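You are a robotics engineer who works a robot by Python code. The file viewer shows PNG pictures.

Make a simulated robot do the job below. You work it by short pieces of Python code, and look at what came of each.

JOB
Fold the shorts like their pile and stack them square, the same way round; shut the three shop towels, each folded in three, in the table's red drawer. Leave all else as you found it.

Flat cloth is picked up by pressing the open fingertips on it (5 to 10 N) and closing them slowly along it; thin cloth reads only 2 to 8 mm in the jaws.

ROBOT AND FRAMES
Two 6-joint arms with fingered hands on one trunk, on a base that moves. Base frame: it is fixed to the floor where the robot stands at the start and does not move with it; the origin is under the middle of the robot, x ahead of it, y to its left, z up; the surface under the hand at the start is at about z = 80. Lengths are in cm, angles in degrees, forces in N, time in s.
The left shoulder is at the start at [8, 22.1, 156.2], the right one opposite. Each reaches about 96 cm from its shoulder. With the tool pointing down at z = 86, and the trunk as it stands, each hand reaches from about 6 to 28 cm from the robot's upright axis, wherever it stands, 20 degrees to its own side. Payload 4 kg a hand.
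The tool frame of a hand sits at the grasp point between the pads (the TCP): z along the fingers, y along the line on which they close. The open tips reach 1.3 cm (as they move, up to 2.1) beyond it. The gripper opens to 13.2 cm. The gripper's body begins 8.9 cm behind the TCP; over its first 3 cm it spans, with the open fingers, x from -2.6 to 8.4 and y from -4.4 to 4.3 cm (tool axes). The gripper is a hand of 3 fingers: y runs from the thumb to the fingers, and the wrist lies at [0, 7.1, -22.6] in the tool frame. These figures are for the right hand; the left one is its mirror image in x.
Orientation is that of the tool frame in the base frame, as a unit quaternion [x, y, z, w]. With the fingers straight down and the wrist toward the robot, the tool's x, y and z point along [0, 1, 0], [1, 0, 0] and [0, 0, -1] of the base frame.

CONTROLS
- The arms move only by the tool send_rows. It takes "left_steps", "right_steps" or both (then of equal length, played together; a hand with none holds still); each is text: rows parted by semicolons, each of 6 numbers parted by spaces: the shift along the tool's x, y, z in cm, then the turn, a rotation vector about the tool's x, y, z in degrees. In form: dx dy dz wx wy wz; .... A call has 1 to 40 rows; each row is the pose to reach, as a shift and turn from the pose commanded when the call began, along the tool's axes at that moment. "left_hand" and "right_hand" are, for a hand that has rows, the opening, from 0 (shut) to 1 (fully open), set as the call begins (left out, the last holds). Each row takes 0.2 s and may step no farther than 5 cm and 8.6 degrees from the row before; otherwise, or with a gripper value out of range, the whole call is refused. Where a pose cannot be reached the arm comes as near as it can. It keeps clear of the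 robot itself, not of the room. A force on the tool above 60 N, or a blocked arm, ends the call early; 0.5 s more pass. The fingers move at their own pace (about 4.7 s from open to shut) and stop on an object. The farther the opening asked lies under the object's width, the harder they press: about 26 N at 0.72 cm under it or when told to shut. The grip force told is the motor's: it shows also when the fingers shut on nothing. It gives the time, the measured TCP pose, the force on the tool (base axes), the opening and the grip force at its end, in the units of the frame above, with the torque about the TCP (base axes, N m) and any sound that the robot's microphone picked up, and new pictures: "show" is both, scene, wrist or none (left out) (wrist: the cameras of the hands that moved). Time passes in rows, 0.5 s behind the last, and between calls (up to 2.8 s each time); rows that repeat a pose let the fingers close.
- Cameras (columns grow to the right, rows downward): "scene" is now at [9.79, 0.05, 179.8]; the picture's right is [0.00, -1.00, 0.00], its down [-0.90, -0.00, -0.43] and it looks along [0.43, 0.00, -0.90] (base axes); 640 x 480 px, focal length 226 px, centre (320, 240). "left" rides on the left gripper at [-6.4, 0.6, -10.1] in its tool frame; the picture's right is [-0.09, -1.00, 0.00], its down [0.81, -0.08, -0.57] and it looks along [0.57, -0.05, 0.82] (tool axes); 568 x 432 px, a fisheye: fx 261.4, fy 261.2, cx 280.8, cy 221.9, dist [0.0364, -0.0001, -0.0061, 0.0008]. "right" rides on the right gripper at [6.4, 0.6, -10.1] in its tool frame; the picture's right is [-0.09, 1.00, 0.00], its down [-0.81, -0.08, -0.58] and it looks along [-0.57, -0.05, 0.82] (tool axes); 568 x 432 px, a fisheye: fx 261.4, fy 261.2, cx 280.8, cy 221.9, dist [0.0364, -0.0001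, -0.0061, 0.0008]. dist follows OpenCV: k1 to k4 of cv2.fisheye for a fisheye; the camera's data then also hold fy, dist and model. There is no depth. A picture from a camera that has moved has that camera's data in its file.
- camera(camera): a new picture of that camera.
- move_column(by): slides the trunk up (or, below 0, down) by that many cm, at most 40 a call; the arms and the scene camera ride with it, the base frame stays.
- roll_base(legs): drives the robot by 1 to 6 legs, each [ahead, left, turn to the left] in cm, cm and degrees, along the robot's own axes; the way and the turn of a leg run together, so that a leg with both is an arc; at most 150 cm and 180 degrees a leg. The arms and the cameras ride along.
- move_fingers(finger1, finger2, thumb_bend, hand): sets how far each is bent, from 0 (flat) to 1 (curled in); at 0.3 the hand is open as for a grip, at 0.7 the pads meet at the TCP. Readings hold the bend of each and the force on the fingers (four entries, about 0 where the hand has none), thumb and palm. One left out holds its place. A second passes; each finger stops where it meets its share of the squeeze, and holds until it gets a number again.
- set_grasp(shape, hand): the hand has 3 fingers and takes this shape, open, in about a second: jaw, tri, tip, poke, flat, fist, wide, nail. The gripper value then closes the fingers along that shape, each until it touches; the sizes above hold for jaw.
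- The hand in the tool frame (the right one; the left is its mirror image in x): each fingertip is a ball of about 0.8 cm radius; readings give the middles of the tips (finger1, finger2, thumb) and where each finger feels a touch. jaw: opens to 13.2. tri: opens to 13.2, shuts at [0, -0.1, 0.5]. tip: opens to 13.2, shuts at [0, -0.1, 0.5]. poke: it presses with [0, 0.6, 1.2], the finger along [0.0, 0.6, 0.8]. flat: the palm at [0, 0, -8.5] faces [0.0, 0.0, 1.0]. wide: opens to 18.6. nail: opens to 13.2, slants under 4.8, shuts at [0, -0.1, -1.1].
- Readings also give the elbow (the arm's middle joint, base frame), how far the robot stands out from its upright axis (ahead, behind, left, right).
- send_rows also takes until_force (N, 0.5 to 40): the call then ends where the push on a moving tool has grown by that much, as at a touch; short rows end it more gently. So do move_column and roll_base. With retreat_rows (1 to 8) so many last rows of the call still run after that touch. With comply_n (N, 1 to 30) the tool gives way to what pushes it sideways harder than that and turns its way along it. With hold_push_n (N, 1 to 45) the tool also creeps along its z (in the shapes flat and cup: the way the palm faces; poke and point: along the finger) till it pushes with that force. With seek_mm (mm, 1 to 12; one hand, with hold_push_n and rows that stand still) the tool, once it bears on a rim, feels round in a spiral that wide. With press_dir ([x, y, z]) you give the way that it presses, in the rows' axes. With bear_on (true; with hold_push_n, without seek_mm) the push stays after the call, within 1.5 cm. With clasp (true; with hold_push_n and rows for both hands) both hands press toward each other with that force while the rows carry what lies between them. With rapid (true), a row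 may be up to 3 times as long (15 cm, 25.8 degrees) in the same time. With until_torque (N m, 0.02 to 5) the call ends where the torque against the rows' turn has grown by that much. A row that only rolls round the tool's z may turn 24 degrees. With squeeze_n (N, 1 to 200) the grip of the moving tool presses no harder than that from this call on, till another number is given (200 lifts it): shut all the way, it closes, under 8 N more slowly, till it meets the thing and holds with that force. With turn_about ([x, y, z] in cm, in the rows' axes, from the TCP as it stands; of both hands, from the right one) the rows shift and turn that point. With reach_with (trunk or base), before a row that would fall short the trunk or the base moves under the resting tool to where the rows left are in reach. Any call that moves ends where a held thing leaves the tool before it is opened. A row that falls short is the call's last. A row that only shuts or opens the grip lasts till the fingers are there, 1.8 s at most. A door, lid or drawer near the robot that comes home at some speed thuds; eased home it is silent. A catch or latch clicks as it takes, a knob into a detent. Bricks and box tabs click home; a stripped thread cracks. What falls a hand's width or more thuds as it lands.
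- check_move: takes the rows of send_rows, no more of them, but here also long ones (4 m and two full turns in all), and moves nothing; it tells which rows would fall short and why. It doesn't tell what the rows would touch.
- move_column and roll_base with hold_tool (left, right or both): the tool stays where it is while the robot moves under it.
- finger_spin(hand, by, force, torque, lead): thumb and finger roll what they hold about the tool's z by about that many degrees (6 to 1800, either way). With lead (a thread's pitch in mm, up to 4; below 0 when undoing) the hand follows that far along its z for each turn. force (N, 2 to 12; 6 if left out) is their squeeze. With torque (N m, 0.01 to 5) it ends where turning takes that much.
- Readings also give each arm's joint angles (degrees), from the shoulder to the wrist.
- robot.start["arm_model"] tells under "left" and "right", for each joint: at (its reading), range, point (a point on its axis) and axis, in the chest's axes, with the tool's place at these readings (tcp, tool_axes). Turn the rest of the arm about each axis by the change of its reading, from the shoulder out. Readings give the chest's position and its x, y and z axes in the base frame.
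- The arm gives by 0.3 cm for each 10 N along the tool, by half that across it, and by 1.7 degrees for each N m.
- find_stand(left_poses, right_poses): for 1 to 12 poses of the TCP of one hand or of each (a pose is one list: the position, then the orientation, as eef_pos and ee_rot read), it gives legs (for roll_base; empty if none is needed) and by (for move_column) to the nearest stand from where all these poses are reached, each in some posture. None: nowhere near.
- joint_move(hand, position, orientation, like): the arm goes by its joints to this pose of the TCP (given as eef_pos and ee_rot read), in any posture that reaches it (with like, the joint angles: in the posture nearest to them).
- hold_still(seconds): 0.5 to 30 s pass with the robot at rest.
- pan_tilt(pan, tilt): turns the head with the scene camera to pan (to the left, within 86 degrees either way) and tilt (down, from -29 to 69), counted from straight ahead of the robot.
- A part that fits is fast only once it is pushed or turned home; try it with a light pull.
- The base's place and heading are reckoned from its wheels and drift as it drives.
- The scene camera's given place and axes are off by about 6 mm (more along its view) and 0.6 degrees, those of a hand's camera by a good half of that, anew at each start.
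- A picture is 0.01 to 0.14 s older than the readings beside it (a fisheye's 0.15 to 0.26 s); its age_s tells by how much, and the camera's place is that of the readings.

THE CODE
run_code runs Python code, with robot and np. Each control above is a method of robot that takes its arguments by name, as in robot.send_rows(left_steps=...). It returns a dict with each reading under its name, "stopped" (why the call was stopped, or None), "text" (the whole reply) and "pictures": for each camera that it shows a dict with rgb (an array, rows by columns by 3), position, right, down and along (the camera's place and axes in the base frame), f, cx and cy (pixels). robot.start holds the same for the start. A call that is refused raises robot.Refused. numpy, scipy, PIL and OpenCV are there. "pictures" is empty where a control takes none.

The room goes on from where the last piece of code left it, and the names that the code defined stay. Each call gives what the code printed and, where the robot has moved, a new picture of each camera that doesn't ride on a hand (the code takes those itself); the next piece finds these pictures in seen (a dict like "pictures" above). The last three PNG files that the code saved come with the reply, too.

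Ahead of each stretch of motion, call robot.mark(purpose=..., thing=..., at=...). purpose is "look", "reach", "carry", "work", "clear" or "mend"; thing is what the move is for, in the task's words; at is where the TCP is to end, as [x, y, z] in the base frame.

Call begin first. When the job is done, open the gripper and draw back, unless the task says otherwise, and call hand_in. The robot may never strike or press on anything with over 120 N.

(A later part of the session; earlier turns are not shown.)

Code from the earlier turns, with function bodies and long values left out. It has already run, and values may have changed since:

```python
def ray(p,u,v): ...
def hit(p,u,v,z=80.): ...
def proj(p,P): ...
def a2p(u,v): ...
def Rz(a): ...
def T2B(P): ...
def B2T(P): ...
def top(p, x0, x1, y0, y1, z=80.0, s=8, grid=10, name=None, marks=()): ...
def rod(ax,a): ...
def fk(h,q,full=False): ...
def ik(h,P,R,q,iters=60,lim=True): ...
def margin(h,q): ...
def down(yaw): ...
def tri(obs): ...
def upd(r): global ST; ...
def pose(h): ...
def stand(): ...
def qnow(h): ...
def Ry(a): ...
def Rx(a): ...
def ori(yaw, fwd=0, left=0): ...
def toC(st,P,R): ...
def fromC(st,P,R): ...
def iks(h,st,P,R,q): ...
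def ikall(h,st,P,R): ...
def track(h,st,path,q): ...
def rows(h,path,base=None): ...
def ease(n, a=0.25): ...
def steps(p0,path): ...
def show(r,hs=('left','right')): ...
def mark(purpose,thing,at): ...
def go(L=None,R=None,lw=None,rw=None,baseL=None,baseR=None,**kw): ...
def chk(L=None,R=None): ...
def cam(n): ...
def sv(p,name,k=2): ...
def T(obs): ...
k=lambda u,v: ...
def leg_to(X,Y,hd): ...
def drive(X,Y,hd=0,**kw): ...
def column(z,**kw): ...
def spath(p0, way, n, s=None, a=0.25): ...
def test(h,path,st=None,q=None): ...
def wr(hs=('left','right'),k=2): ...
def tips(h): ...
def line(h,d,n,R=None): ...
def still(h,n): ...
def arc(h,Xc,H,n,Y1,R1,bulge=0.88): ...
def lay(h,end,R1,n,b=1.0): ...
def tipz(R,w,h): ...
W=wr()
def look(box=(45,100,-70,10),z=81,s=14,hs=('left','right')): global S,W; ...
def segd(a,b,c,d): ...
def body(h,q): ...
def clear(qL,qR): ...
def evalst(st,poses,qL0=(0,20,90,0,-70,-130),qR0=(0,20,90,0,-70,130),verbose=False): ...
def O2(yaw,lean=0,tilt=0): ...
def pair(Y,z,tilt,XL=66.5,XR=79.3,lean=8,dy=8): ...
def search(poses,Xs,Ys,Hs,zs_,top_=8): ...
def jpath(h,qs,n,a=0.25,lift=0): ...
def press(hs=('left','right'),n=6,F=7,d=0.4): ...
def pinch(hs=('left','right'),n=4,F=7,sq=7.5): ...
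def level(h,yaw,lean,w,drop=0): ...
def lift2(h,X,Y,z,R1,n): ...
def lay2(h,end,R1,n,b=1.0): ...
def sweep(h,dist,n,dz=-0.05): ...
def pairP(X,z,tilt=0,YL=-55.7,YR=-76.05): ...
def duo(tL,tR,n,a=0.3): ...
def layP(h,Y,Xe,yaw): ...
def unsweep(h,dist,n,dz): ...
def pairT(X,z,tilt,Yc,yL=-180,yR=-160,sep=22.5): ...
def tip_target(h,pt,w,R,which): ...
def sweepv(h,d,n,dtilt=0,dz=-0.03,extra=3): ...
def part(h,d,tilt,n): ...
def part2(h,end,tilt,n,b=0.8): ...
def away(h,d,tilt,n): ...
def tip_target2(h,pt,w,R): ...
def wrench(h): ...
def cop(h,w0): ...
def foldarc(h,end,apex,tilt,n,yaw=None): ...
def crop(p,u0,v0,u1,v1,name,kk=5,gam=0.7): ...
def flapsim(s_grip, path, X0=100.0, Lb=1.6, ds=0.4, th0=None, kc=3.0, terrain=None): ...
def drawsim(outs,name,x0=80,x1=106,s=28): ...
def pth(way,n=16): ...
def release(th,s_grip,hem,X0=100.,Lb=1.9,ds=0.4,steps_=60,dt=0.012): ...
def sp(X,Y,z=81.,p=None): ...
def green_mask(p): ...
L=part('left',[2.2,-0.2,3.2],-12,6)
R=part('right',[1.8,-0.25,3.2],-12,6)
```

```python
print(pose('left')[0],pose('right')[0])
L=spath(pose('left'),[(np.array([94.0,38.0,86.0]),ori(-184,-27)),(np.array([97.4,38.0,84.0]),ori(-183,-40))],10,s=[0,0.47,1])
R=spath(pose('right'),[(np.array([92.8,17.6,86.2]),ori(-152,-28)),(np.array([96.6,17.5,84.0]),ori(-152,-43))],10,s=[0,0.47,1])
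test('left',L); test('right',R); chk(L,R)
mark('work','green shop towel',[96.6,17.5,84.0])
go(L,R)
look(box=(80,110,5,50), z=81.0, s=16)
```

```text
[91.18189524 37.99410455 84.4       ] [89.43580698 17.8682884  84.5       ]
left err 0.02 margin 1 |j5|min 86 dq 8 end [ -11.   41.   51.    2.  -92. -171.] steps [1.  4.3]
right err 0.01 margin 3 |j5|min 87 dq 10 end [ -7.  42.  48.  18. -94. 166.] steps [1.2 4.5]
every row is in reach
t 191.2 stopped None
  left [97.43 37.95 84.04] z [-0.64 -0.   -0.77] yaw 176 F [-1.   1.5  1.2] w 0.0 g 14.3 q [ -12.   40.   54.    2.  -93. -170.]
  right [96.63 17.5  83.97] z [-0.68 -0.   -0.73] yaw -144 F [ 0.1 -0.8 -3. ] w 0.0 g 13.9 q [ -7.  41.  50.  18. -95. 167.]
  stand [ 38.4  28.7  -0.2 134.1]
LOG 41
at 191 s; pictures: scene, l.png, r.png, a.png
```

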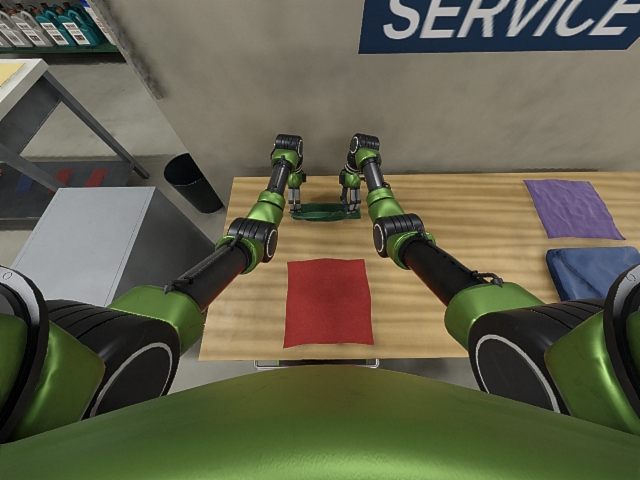

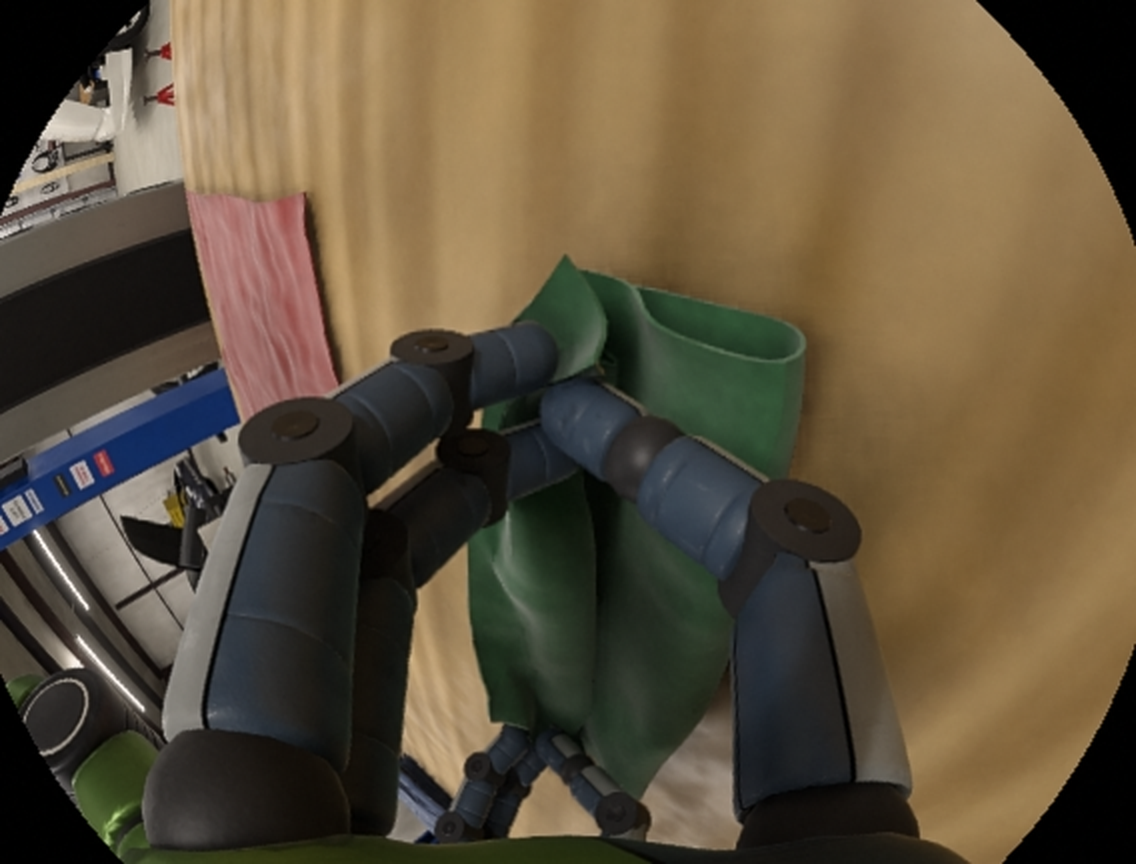

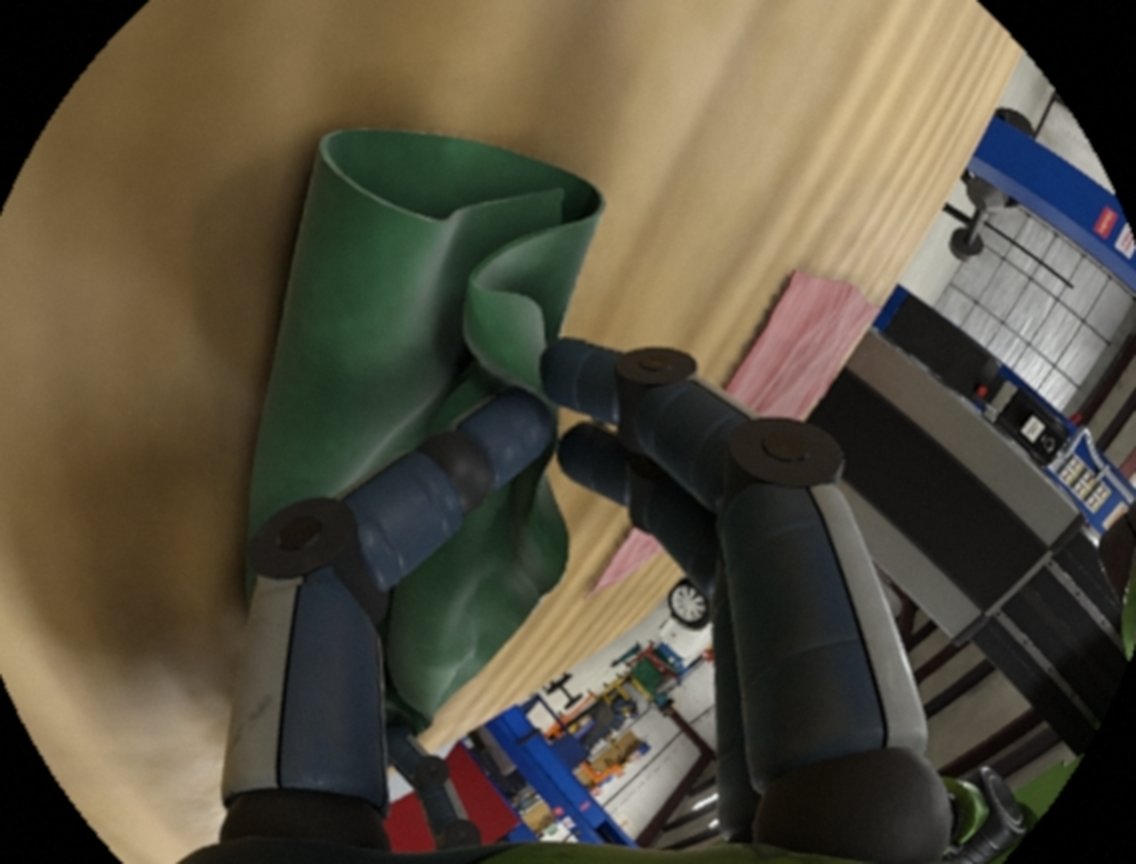

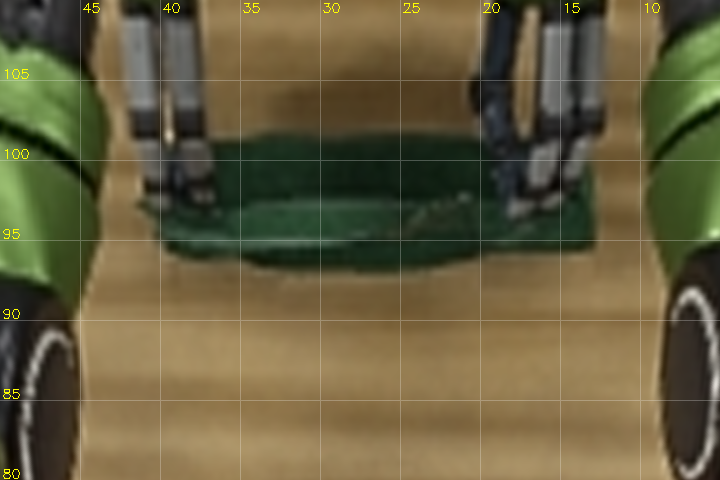

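```python
L=spath(pose('left'),[(np.array([99.2,37.8,84.25]),ori(-183,-17)),(np.array([102.2,37.5,84.0]),ori(-183,6))],12,s=[0,0.45,1],a=0.15)
R=spath(pose('right'),[(np.array([98.5,17.5,84.25]),ori(-152,-19)),(np.array([101.9,17.2,84.0]),ori(-152,6))],12,s=[0,0.45,1],a=0.15)
test('left',L); test('right',R); chk(L,R)
mark('work','green shop towel',R[-1][0])
go(L,R,2.4,2.4)
look(box=(80,110,5,50), z=81.0, s=16)
```

```text
left err 0.01 margin 2 |j5|min 62 dq 6 end [ -15.   17.   90.  -10.  -62. -167.] steps [0.6 5. ]
right err 0.01 margin 5 |j5|min 64 dq 7 end [ -9.  16.  91.  13. -64. 159.] steps [0.7 5.2]
every row is in reach
t 194.0 stopped None
  left [102.17  37.51  84.  ] z [ 0.11 -0.   -0.99] yaw 177 F [-0.4  0.1 -0.4] w 2.37 g 0.1 q [ -15.   17.   91.  -10.  -62. -167.]
  right [101.87  17.25  83.97] z [ 0.1  0.  -1. ] yaw -152 F [-0.2 -0.1  0.3] w 2.51 g 0.0 q [ -9.  16.  92.  13. -64. 159.]
  stand [ 38.3  28.7  -0.2 134.1]
LOG 42
at 194 s; pictures: scene, l.png, r.png, a.png
```

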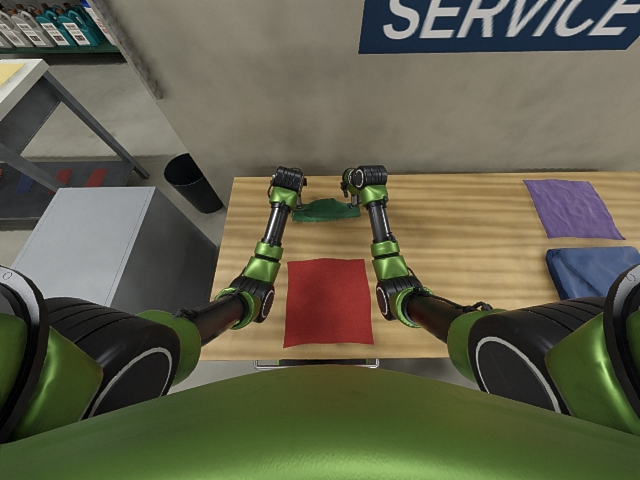

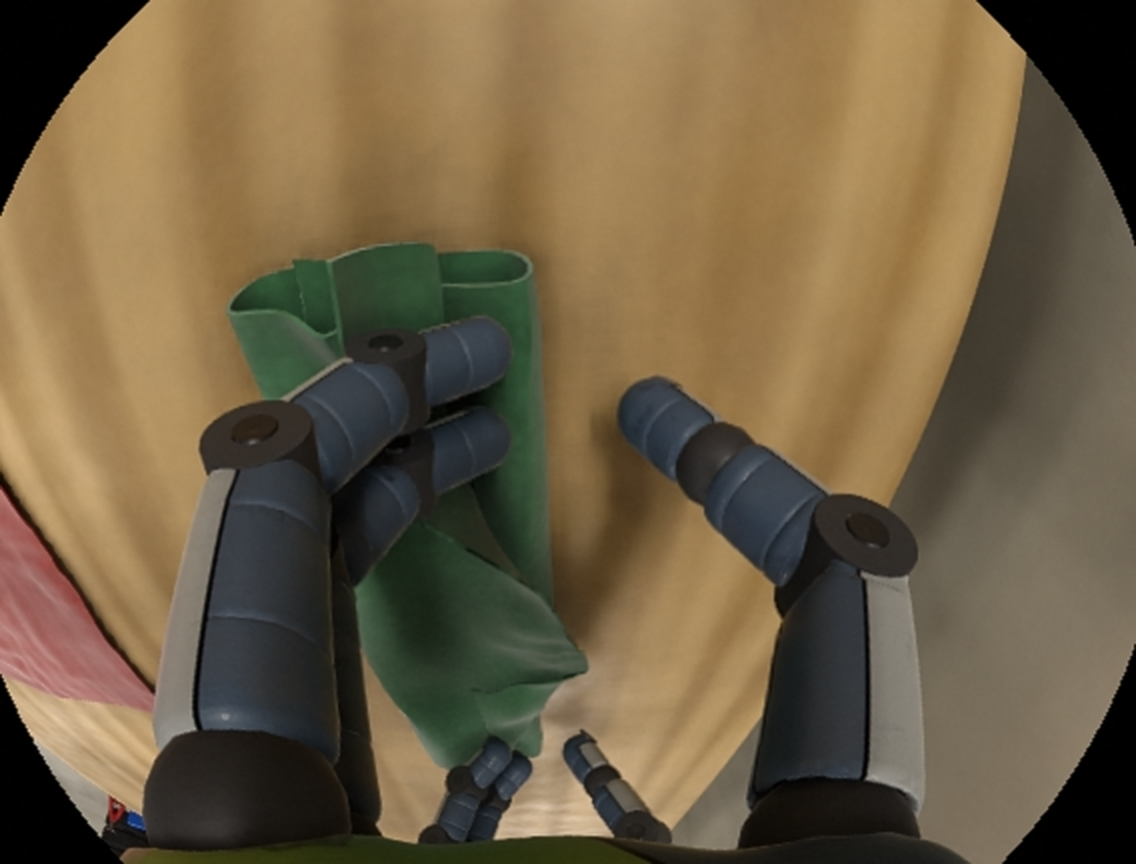

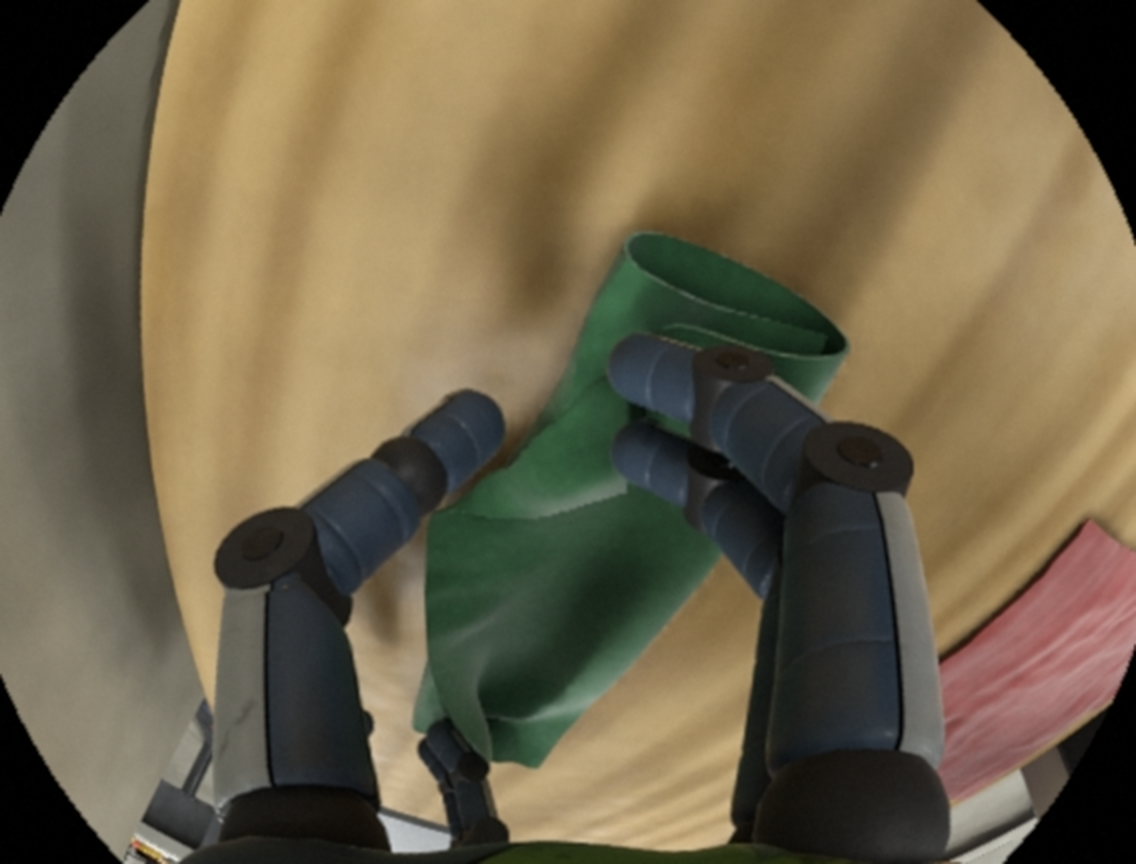

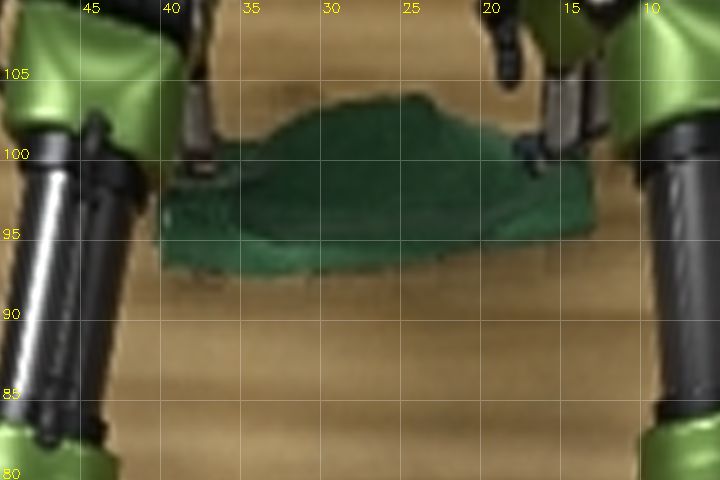

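```python
look(box=(85,110,5,50), z=82.0, s=22)
crop(W['left'],190,200,640,800,'l.png',4,gam=0.6)
crop(W['right'],380,200,900,800,'r.png',4,gam=0.6)
for n,uv in dict(nf=(231,305),crest=(336,335),kink=(330,262),corner=(436,243),ff=(531,262),fe=(295,262),tipm=(587,665)).items(): print(n,[B2T(hit(W['left'],*k(*uv),z)).round(1) for z in (80.4,81.4,82.4,83.4)])
for n,uv in dict(ff=(626,243),nf=(848,348),fe=(826,335),dog=(665,328),tipm=(430,515),h1=(510,465),h2=(605,378),h3=(625,492)).items(): print(n,[B2T(hit(W['right'],*k(*uv),z)).round(1) for z in (80.4,81.4,82.4,83.4)])
print(T([(W['left'],*k(587,668)),(W['right'],*k(430,515))]))
print(tips('left'),tips('right'))
```

```text
LOG 43
nf [array([93. , 39.5, 80.4]), array([93.5, 39.9, 81.4]), array([94.1, 40.2, 82.4]), array([94.7, 40.5, 83.4])]
crest [array([96.1, 38.4, 80.4]), array([96.4, 38.8, 81.4]), array([96.7, 39.2, 82.4]), array([97.1, 39.6, 83.4])]
kink [array([96.2, 40.5, 80.4]), array([96.5, 40.8, 81.4]), array([96.9, 41. , 82.4]), array([97.2, 41.3, 83.4])]
corner [array([99.1, 40.8, 80.4]), array([99.2, 41.1, 81.4]), array([99.3, 41.3, 82.4]), array([99.5, 41.5, 83.4])]
ff [array([101.6,  40.3,  80.4]), array([101.5,  40.5,  81.4]), array([101.5,  40.8,  82.4]), array([101.4,  41.1,  83.4])]
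fe [array([95.2, 40.6, 80.4]), array([95.6, 40.8, 81.4]), array([96. , 41.1, 82.4]), array([96.4, 41.3, 83.4])]
tipm [array([104.5,  20.7,  80.4]), array([104.2,  22.4,  81.4]), array([103.9,  24.2,  82.4]), array([103.7,  25.9,  83.4])]
ff [array([102. ,  13.6,  80.4]), array([102.1,  13.4,  81.4]), array([102.2,  13.3,  82.4]), array([102.3,  13.1,  83.4])]
nf [array([94.8, 13.3, 80.4]), array([95.4, 13.1, 81.4]), array([96. , 13. , 82.4]), array([96.6, 12.8, 83.4])]
fe [array([95.6, 13.3, 80.4]), array([96.2, 13.1, 81.4]), array([96.8, 13. , 82.4]), array([97.3, 12.8, 83.4])]
dog [array([100. ,  15.3,  80.4]), array([100.2,  15. ,  81.4]), array([100.4,  14.7,  82.4]), array([100.7,  14.4,  83.4])]
tipm [array([104.2,  25.1,  80.4]), array([104.2,  24.1,  81.4]), array([104.1,  23.1,  82.4]), array([104. ,  22.1,  83.4])]
h1 [array([102.3,  21.6,  80.4]), array([102.4,  20.9,  81.4]), array([102.4,  20.1,  82.4]), array([102.5,  19.4,  83.4])]
h2 [array([100.8,  17.4,  80.4]), array([101. ,  17. ,  81.4]), array([101.2,  16.5,  82.4]), array([101.4,  16.1,  83.4])]
h3 [array([98.4, 20.9, 80.4]), array([98.8, 20.2, 81.4]), array([99.1, 19.5, 82.4]), array([99.5, 18.8, 83.4])]
(array([104.1,  23.4,  82.1]), np.float64(0.7))
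[[100.29  38.78  83.2 ]
 [100.2   36.43  83.29]
 [104.31  37.36  83.9 ]] [[100.69  15.16  83.38]
 [ 99.56  17.4   83.2 ]
 [103.77  18.28  83.73]]
at 194 s; pictures: a.png, l.png, r.png
```

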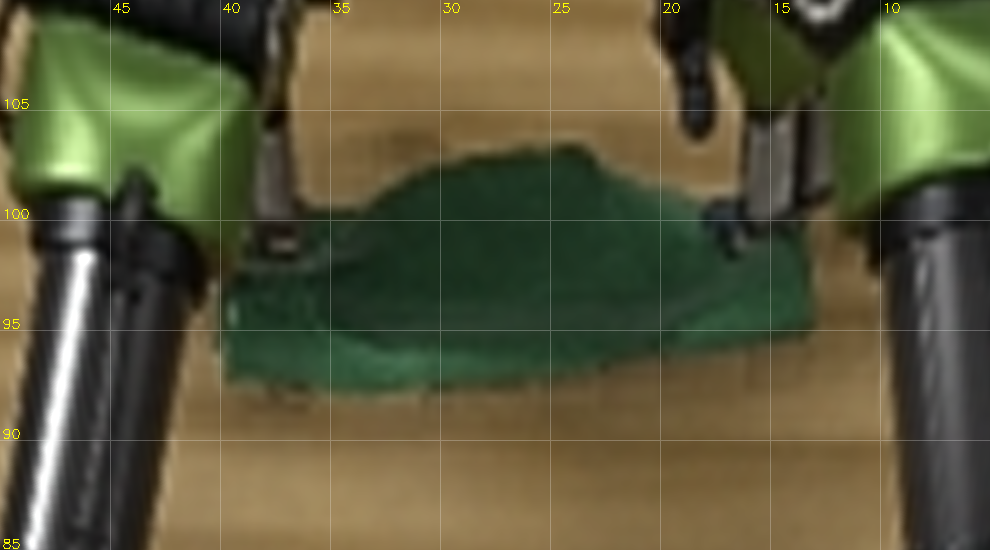

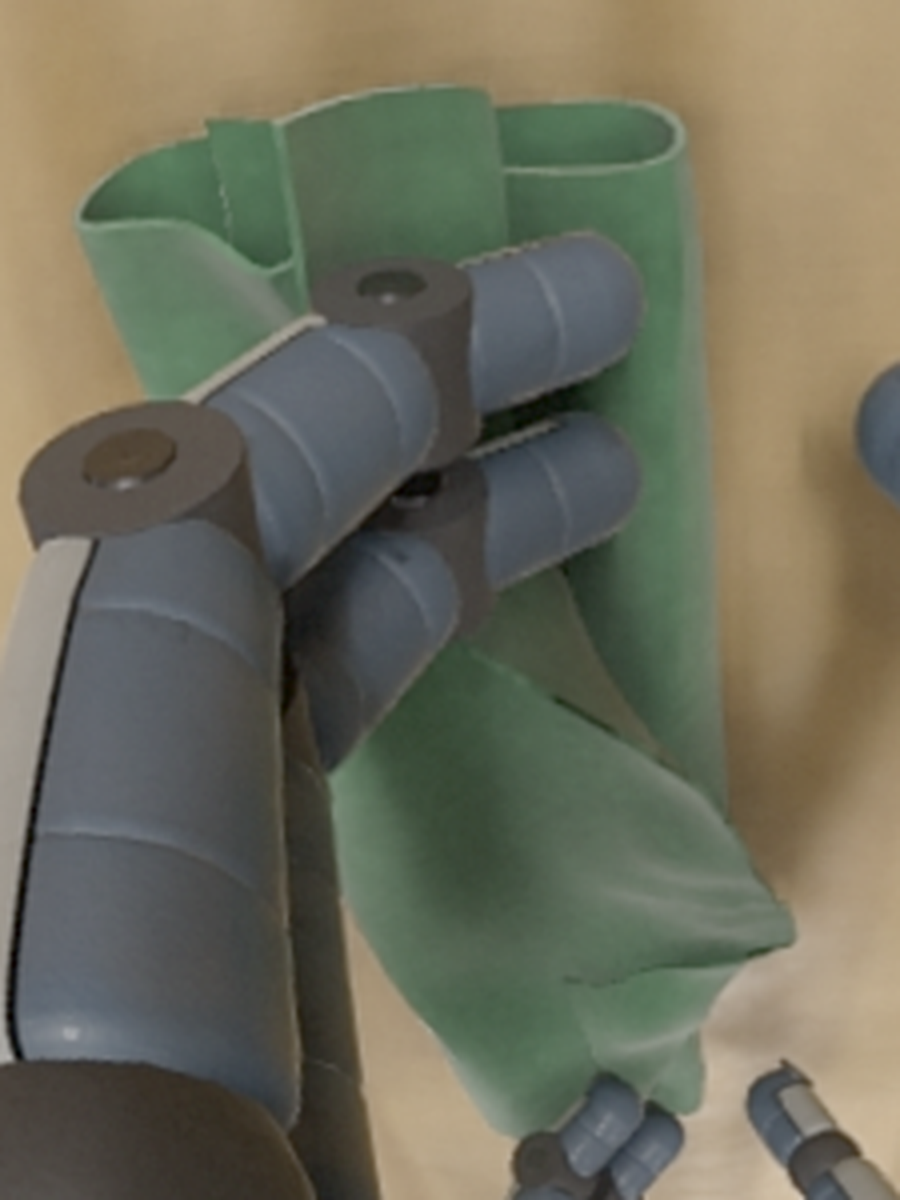

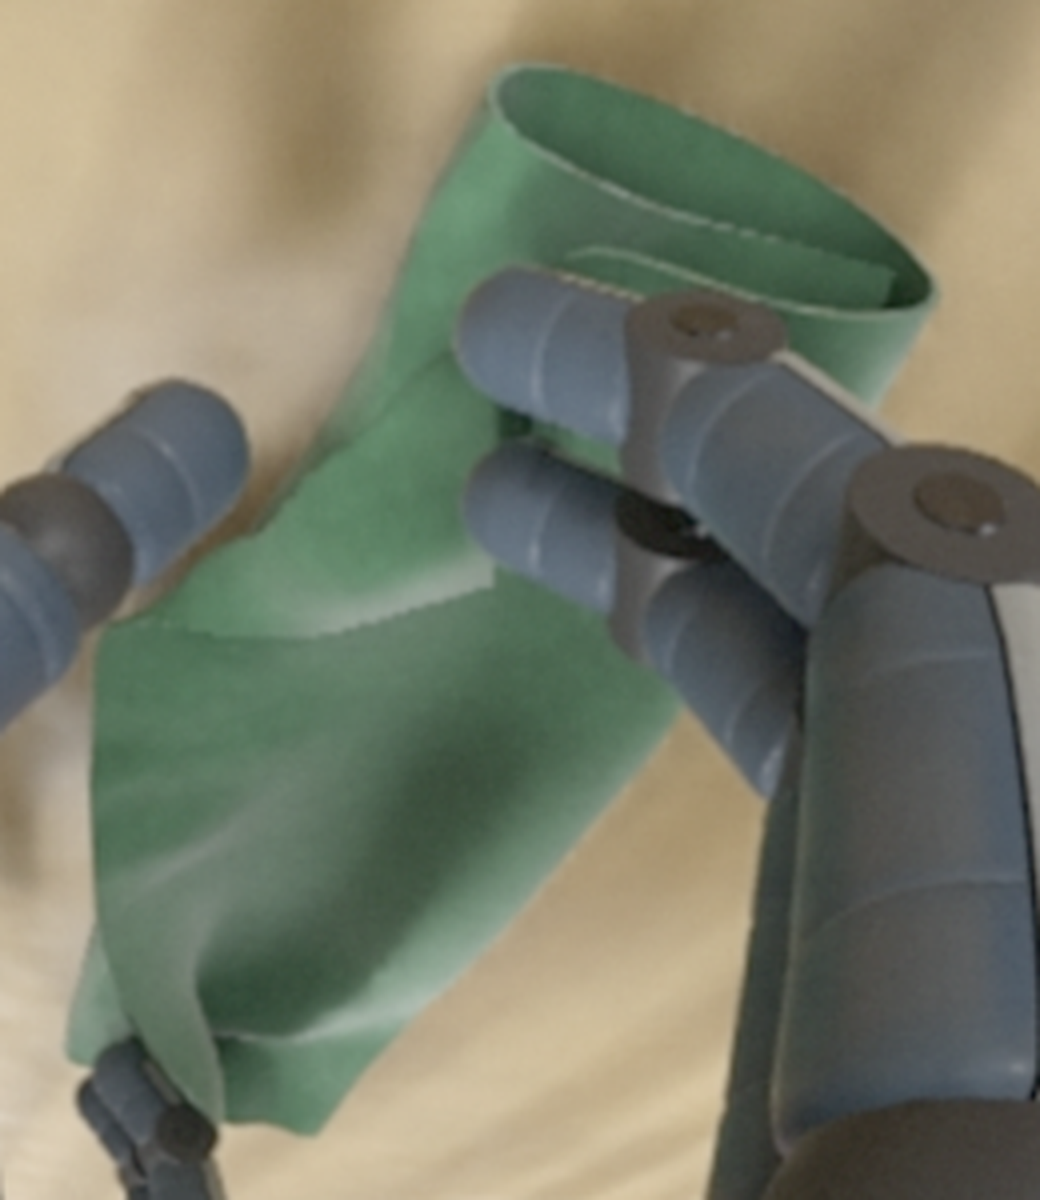

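```python
print('dog corner',T([(W['left'],*k(473,690)),(W['right'],*k(626,492))]))
print('hem mid',T([(W['left'],*k(520,684)),(W['right'],*k(535,518))]))
print('pleat',T([(W['left'],*k(420,521)),(W['right'],*k(490,735))]))
print('pleat end', T([(W['left'],*k(560,612)),(W['right'],*k(432,660))]))
top(W['right'],90,110,8,44,z=82.0,s=30,grid=2,name='r.png');top(W['left'],90,110,8,44,z=82.0,s=30,grid=2,name='l.png');
for yaw in (-195,-200,-205):
    test('left',spath(pose('left'),[(np.array([98,20,84.]),ori(yaw,5)),(np.array([101,19,82.]),ori(yaw,2))],14))
for yaw in (-156,-160,-164):
    test('right',spath(pose('right'),[(np.array([98,19,84.]),ori(yaw,5)),(np.array([101,19,82.]),ori(yaw,2))],14))
```

```text
dog corner (array([98.7, 20.3, 81.3]), np.float64(0.5))
hem mid (array([101.,  22.,  82.]), np.float64(0.4))
pleat (array([98.4, 34.3, 83.7]), np.float64(0.4))
pleat end (array([102.3,  29.6,  83.5]), np.float64(1.5))
left err 0.02 margin 6 |j5|min 58 dq 6 end [ -32.   29.   69.  -14.  -58. -160.] steps [2.8 1.4]
left err 0.02 margin 6 |j5|min 58 dq 6 end [ -32.   29.   69.  -10.  -58. -166.] steps [2.8 2. ]
left err 0.38 margin 0 |j5|min 57 dq 6 end [ -31.   29.   70.   -6.  -57. -172.] steps [2.7 2.5]
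right err 0.02 margin 5 |j5|min 64 dq 3 end [-12.  17.  87.   9. -64. 166.] steps [1.  0.7]
right err 0.07 margin 0 |j5|min 63 dq 3 end [-12.  17.  88.   5. -63. 171.] steps [1.  1.3]
right err 1.94 margin 0 |j5|min 63 dq 3 end [-13.  17.  88.   2. -63. 172.] steps [1.  1.8]
at 194 s; pictures: r.png, l.png
```

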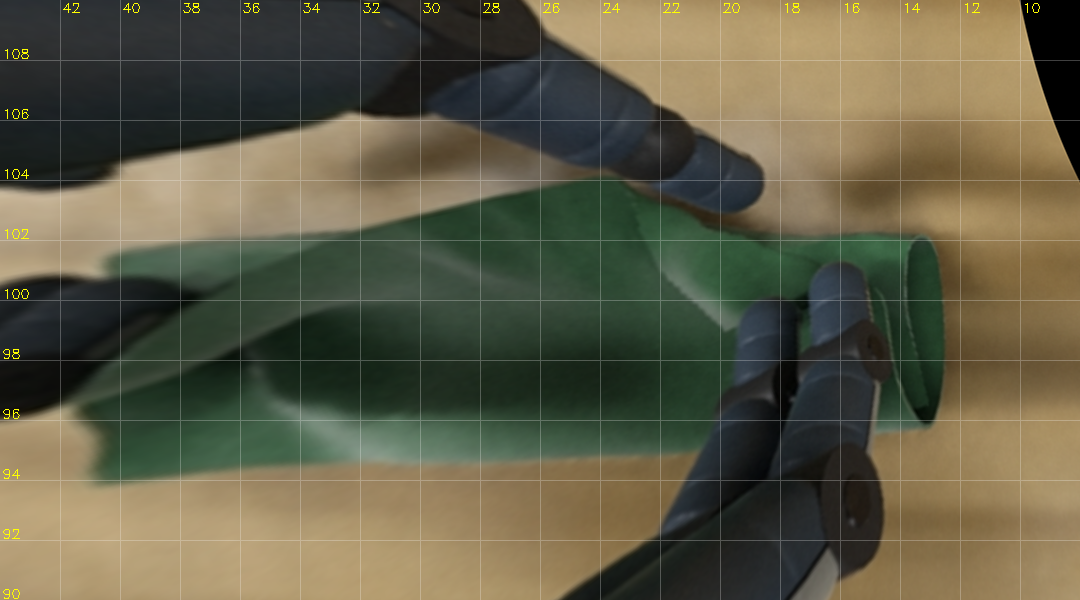

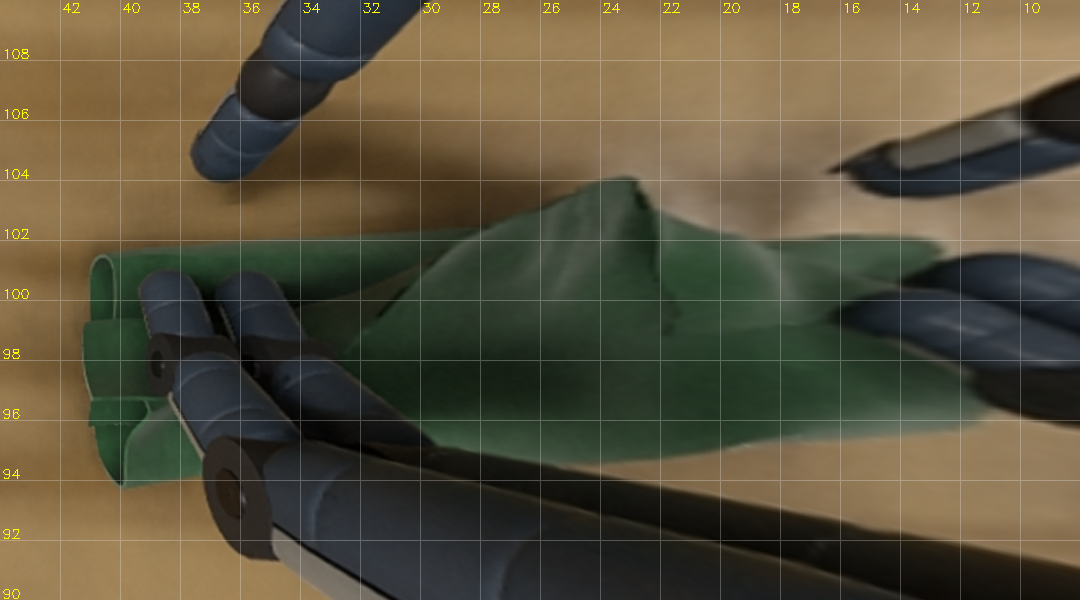

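```python
L=spath(pose('left'),[(np.array([102.6,37.6,86.0]),ori(-183,5)),(np.array([100.0,38.0,88.0]),ori(-183,4))],7)
R=spath(pose('right'),[(np.array([102.3,17.0,86.0]),ori(-152,5)),(np.array([100.0,16.5,88.0]),ori(-152,4))],7)
mark('clear','green shop towel',R[-1][0])
go(L,R)
look(box=(85,110,5,50), z=82.0, s=22)
```

```text
t 195.9 stopped None
  left [100.08  37.98  88.  ] z [ 0.07  0.   -1.  ] yaw 177 F [-0.1 -0.7 -0.5] w 2.37 g 0.1 q [ -15.   16.   98.   -9.  -72. -168.]
  right [100.    16.48  87.94] z [ 0.08 -0.   -1.  ] yaw -152 F [ 0.7 -0.4 -0.2] w 2.51 g 0.0 q [ -8.  16. 100.  13. -73. 160.]
  stand [ 38.3  28.7  -0.2 134.1]
LOG 44
at 196 s; pictures: scene, l.png, r.png, a.png
```

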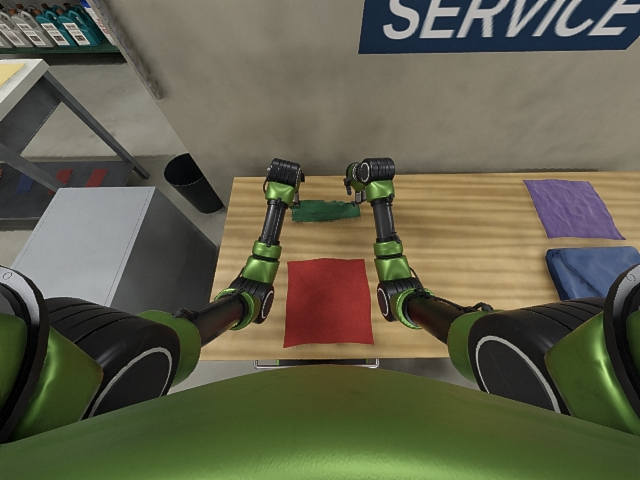

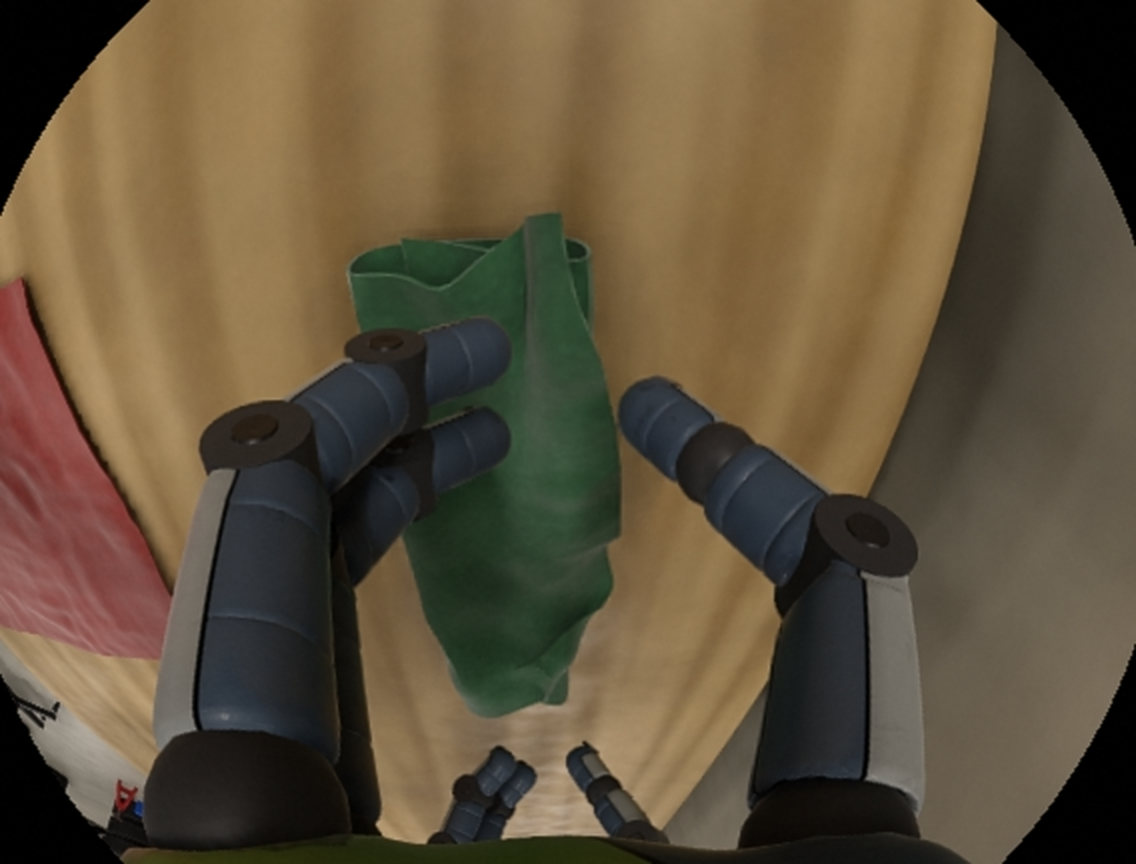

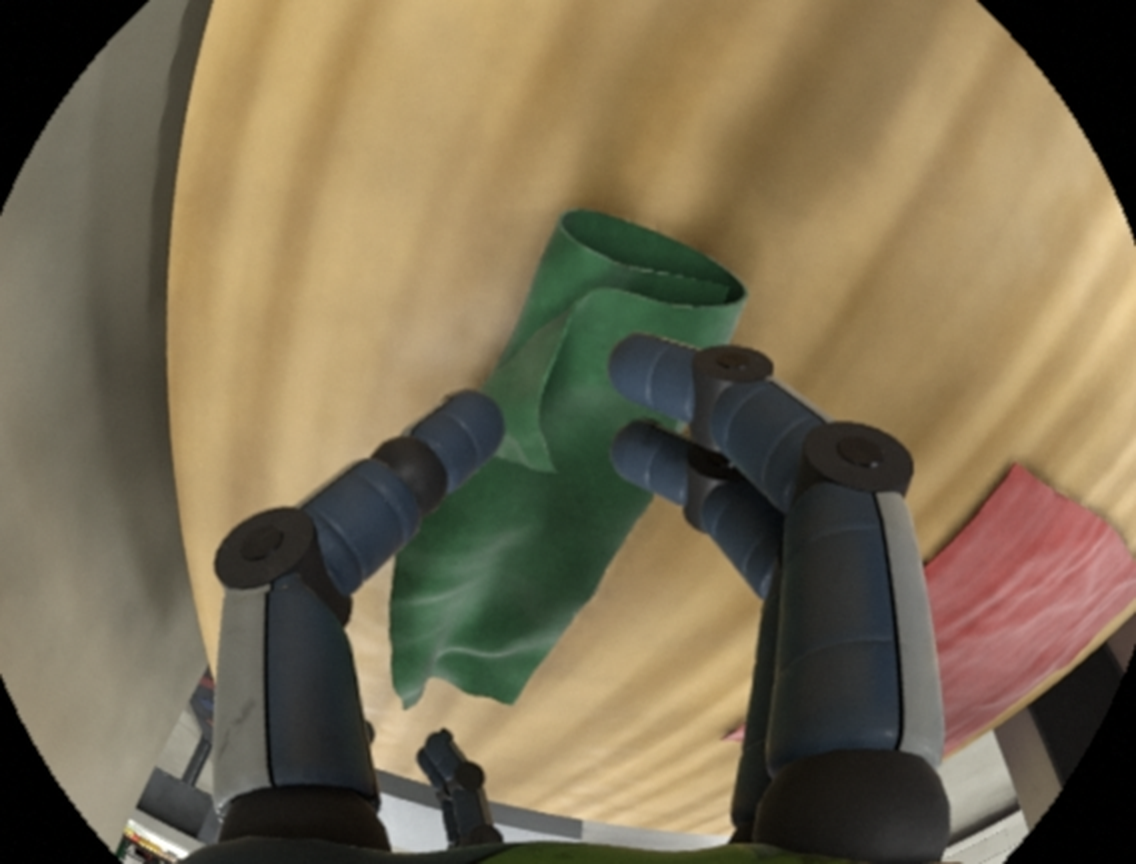

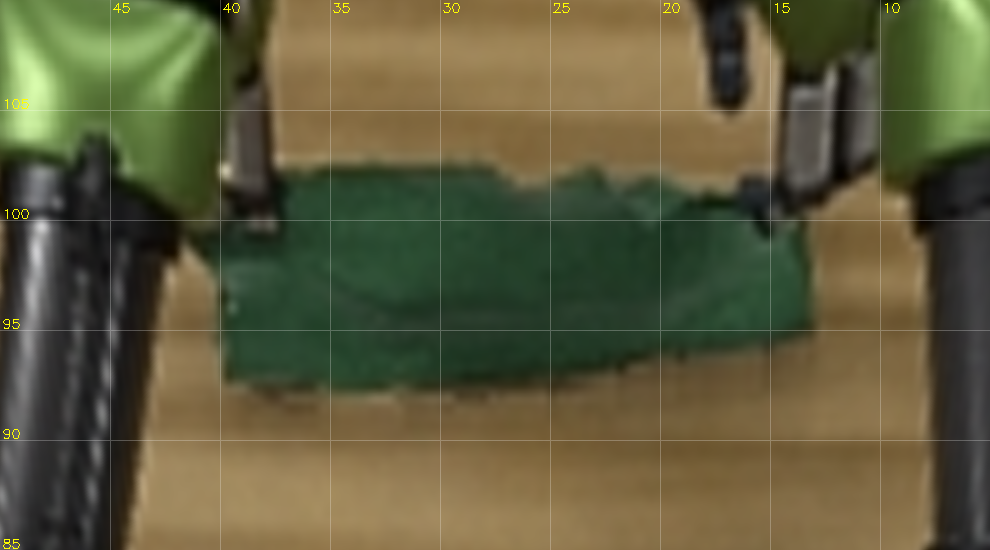

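```python
crop(W['left'],420,500,660,740,'l.png',8,gam=0.6)
crop(W['right'],440,190,780,560,'r.png',6,gam=0.6)
for uv in ((545,672),(541,660),(548,700)):
    print(T([(W['left'],*k(*uv)),(W['right'],*k(556,471))]))
for n,uv in dict(corner=(556,471),a=(542,395),b=(570,315),top=(600,290),crease=(505,362),nf=(745,292),ff=(562,220)).items(): print(n,[B2T(hit(W['right'],*k(*uv),z)).round(1) for z in (81.4,82.4,83.4,84.4)])
for n,uv in dict(corner=(561,213),kink=(527,217),nf=(350,270),ff=(590,250),h=(620,500),h2=(610,595)).items(): print(n,[B2T(hit(W['left'],*k(*uv),z)).round(1) for z in (81.4,82.4,83.4,84.4)])
print(T([(W['left'],*k(561,213)),(W['right'],*k(406,709))]))
```

```text
(array([99.5, 20.5, 84.3]), np.float64(9.5))
(array([99.4, 20.9, 83.8]), np.float64(8.6))
(array([99.7, 19.7, 85.5]), np.float64(9.3))
corner [array([98.2, 22.6, 81.4]), array([98.4, 21.8, 82.4]), array([98.6, 21.1, 83.4]), array([98.9, 20.4, 84.4])]
a [array([100. ,  19.6,  81.4]), array([100.1,  19.1,  82.4]), array([100.2,  18.5,  83.4]), array([100.3,  18. ,  84.4])]
b [array([100.3,  16.3,  81.4]), array([100.4,  16. ,  82.4]), array([100.5,  15.7,  83.4]), array([100.5,  15.3,  84.4])]
top [array([99.7, 15.1, 81.4]), array([99.9, 14.9, 82.4]), array([100. ,  14.6,  83.4]), array([100.1,  14.3,  84.4])]
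crease [array([101.7,  18.9,  81.4]), array([101.7,  18.4,  82.4]), array([101.7,  17.9,  83.4]), array([101.7,  17.4,  84.4])]
nf [array([95.4, 13. , 81.4]), array([95.7, 12.9, 82.4]), array([96.1, 12.7, 83.4]), array([96.5, 12.6, 84.4])]
ff [array([101.8,  13.5,  81.4]), array([101.8,  13.3,  82.4]), array([101.8,  13.1,  83.4]), array([101.8,  13. ,  84.4])]
corner [array([100.3,  41.6,  81.4]), array([100.2,  41.7,  82.4]), array([100.2,  41.9,  83.4]), array([100.1,  42.1,  84.4])]
kink [array([99.3, 41.4, 81.4]), array([99.3, 41.6, 82.4]), array([99.2, 41.8, 83.4]), array([99.2, 42. , 84.4])]
nf [array([93.4, 39.8, 81.4]), array([93.8, 40.1, 82.4]), array([94.1, 40.4, 83.4]), array([94.4, 40.6, 84.4])]
ff [array([101.3,  40.4,  81.4]), array([101.2,  40.6,  82.4]), array([101. ,  40.9,  83.4]), array([100.9,  41.1,  84.4])]
h [array([103.3,  29.8,  81.4]), array([103.1,  30.7,  82.4]), array([102.8,  31.6,  83.4]), array([102.6,  32.4,  84.4])]
h2 [array([103.6,  23.3,  81.4]), array([103.3,  24.6,  82.4]), array([103. ,  25.8,  83.4]), array([102.8,  27.1,  84.4])]
(array([100.1,  42. ,  83.8]), np.float64(0.3))
at 196 s; pictures: l.png, r.png
```

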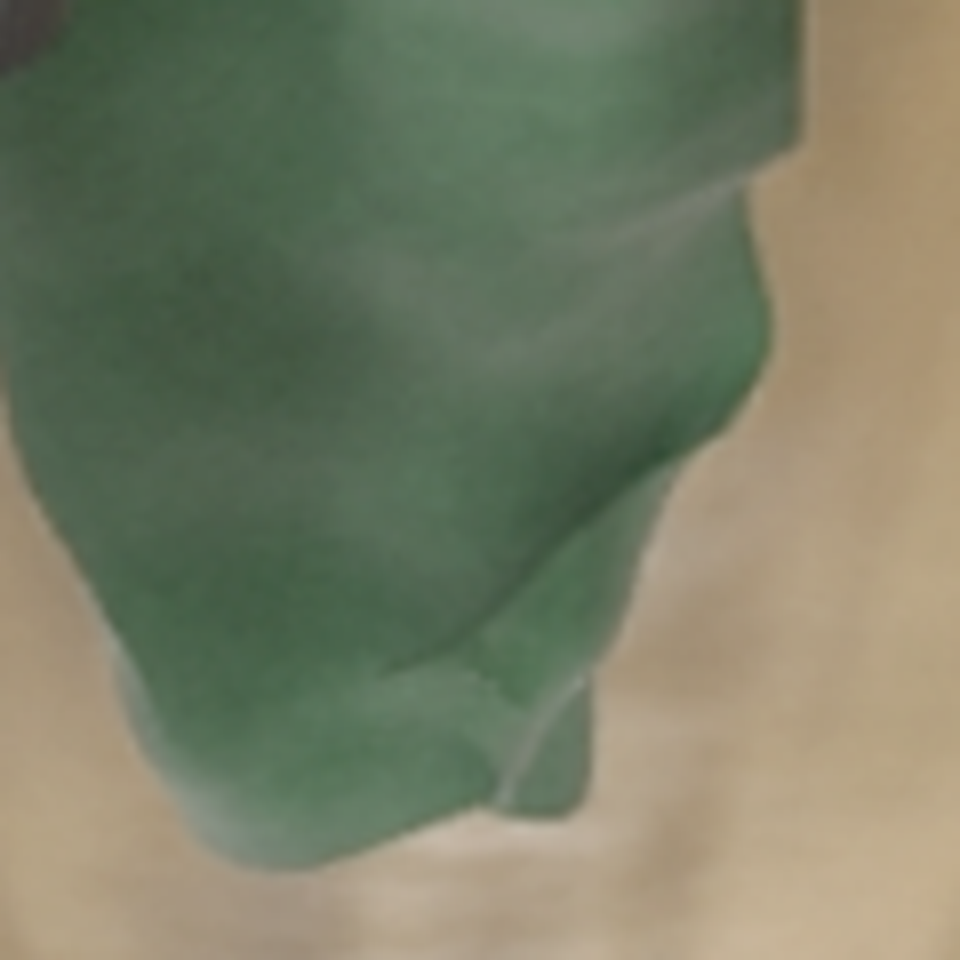

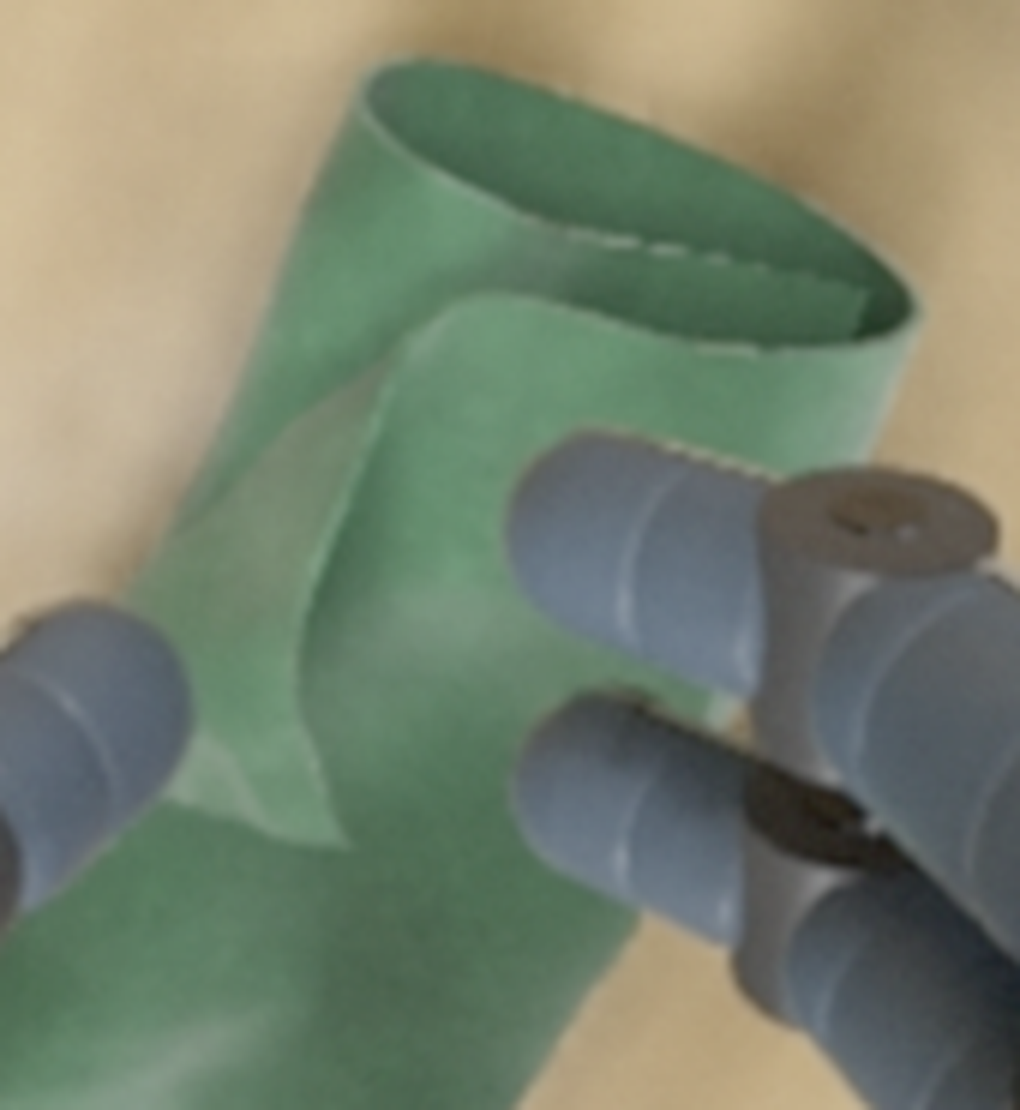

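```python
RR=ori(-152,8); off=tipz(RR,6.0,'right')[:2].mean(0)
P0=np.array([97.2,19.3,83.4])-off; P1=np.array([101.8,18.0,83.3])-off; P2=np.array([104.3,17.3,81.7])-off
R=spath(pose('right'),[(P0+[0,-0.2,1.8],RR),(P0,RR)],8)
test('right',R)
mark('mend','green shop towel',P2)
go(None,R,None,6.0)
R=spath(pose('right'),[(P1,RR),(P2,RR)],10)+[(P2,RR)]
R+=spath((P2,RR),[(P2+[1.3,-0.3,0.8],RR),(P2+[1.2,-0.6,5.0],RR)],6)
test('right',R)
go(None,R)
look(box=(85,110,5,50), z=82.0, s=22)
```

```text
right err 0.02 margin 8 |j5|min 62 dq 2 end [-14.  14.  94.   9. -62. 164.] steps [1.3 0.8]
t 197.9 stopped None
  right [100.45  21.12  84.48] z [ 0.13  0.   -0.99] yaw -152 F [-0.2 -0.1  0.4] w 5.98 g 0.1 q [-14.  14.  95.   8. -63. 164.]
  stand [ 38.3  28.7  -0.2 134.1]
right err 0.02 margin 8 |j5|min 55 dq 3 end [ -9.  27.  80.  13. -62. 159.] steps [1.4 0.1]
t 201.7 stopped None
  right [108.75  18.44  87.6 ] z [ 0.13  0.   -0.99] yaw -152 F [-0.1  0.2  0. ] w 5.98 g 0.0 q [ -9.  27.  81.  12. -62. 159.]
  stand [ 38.3  28.7  -0.2 134.1]
LOG 45
at 202 s; pictures: scene, l.png, r.png, a.png
```

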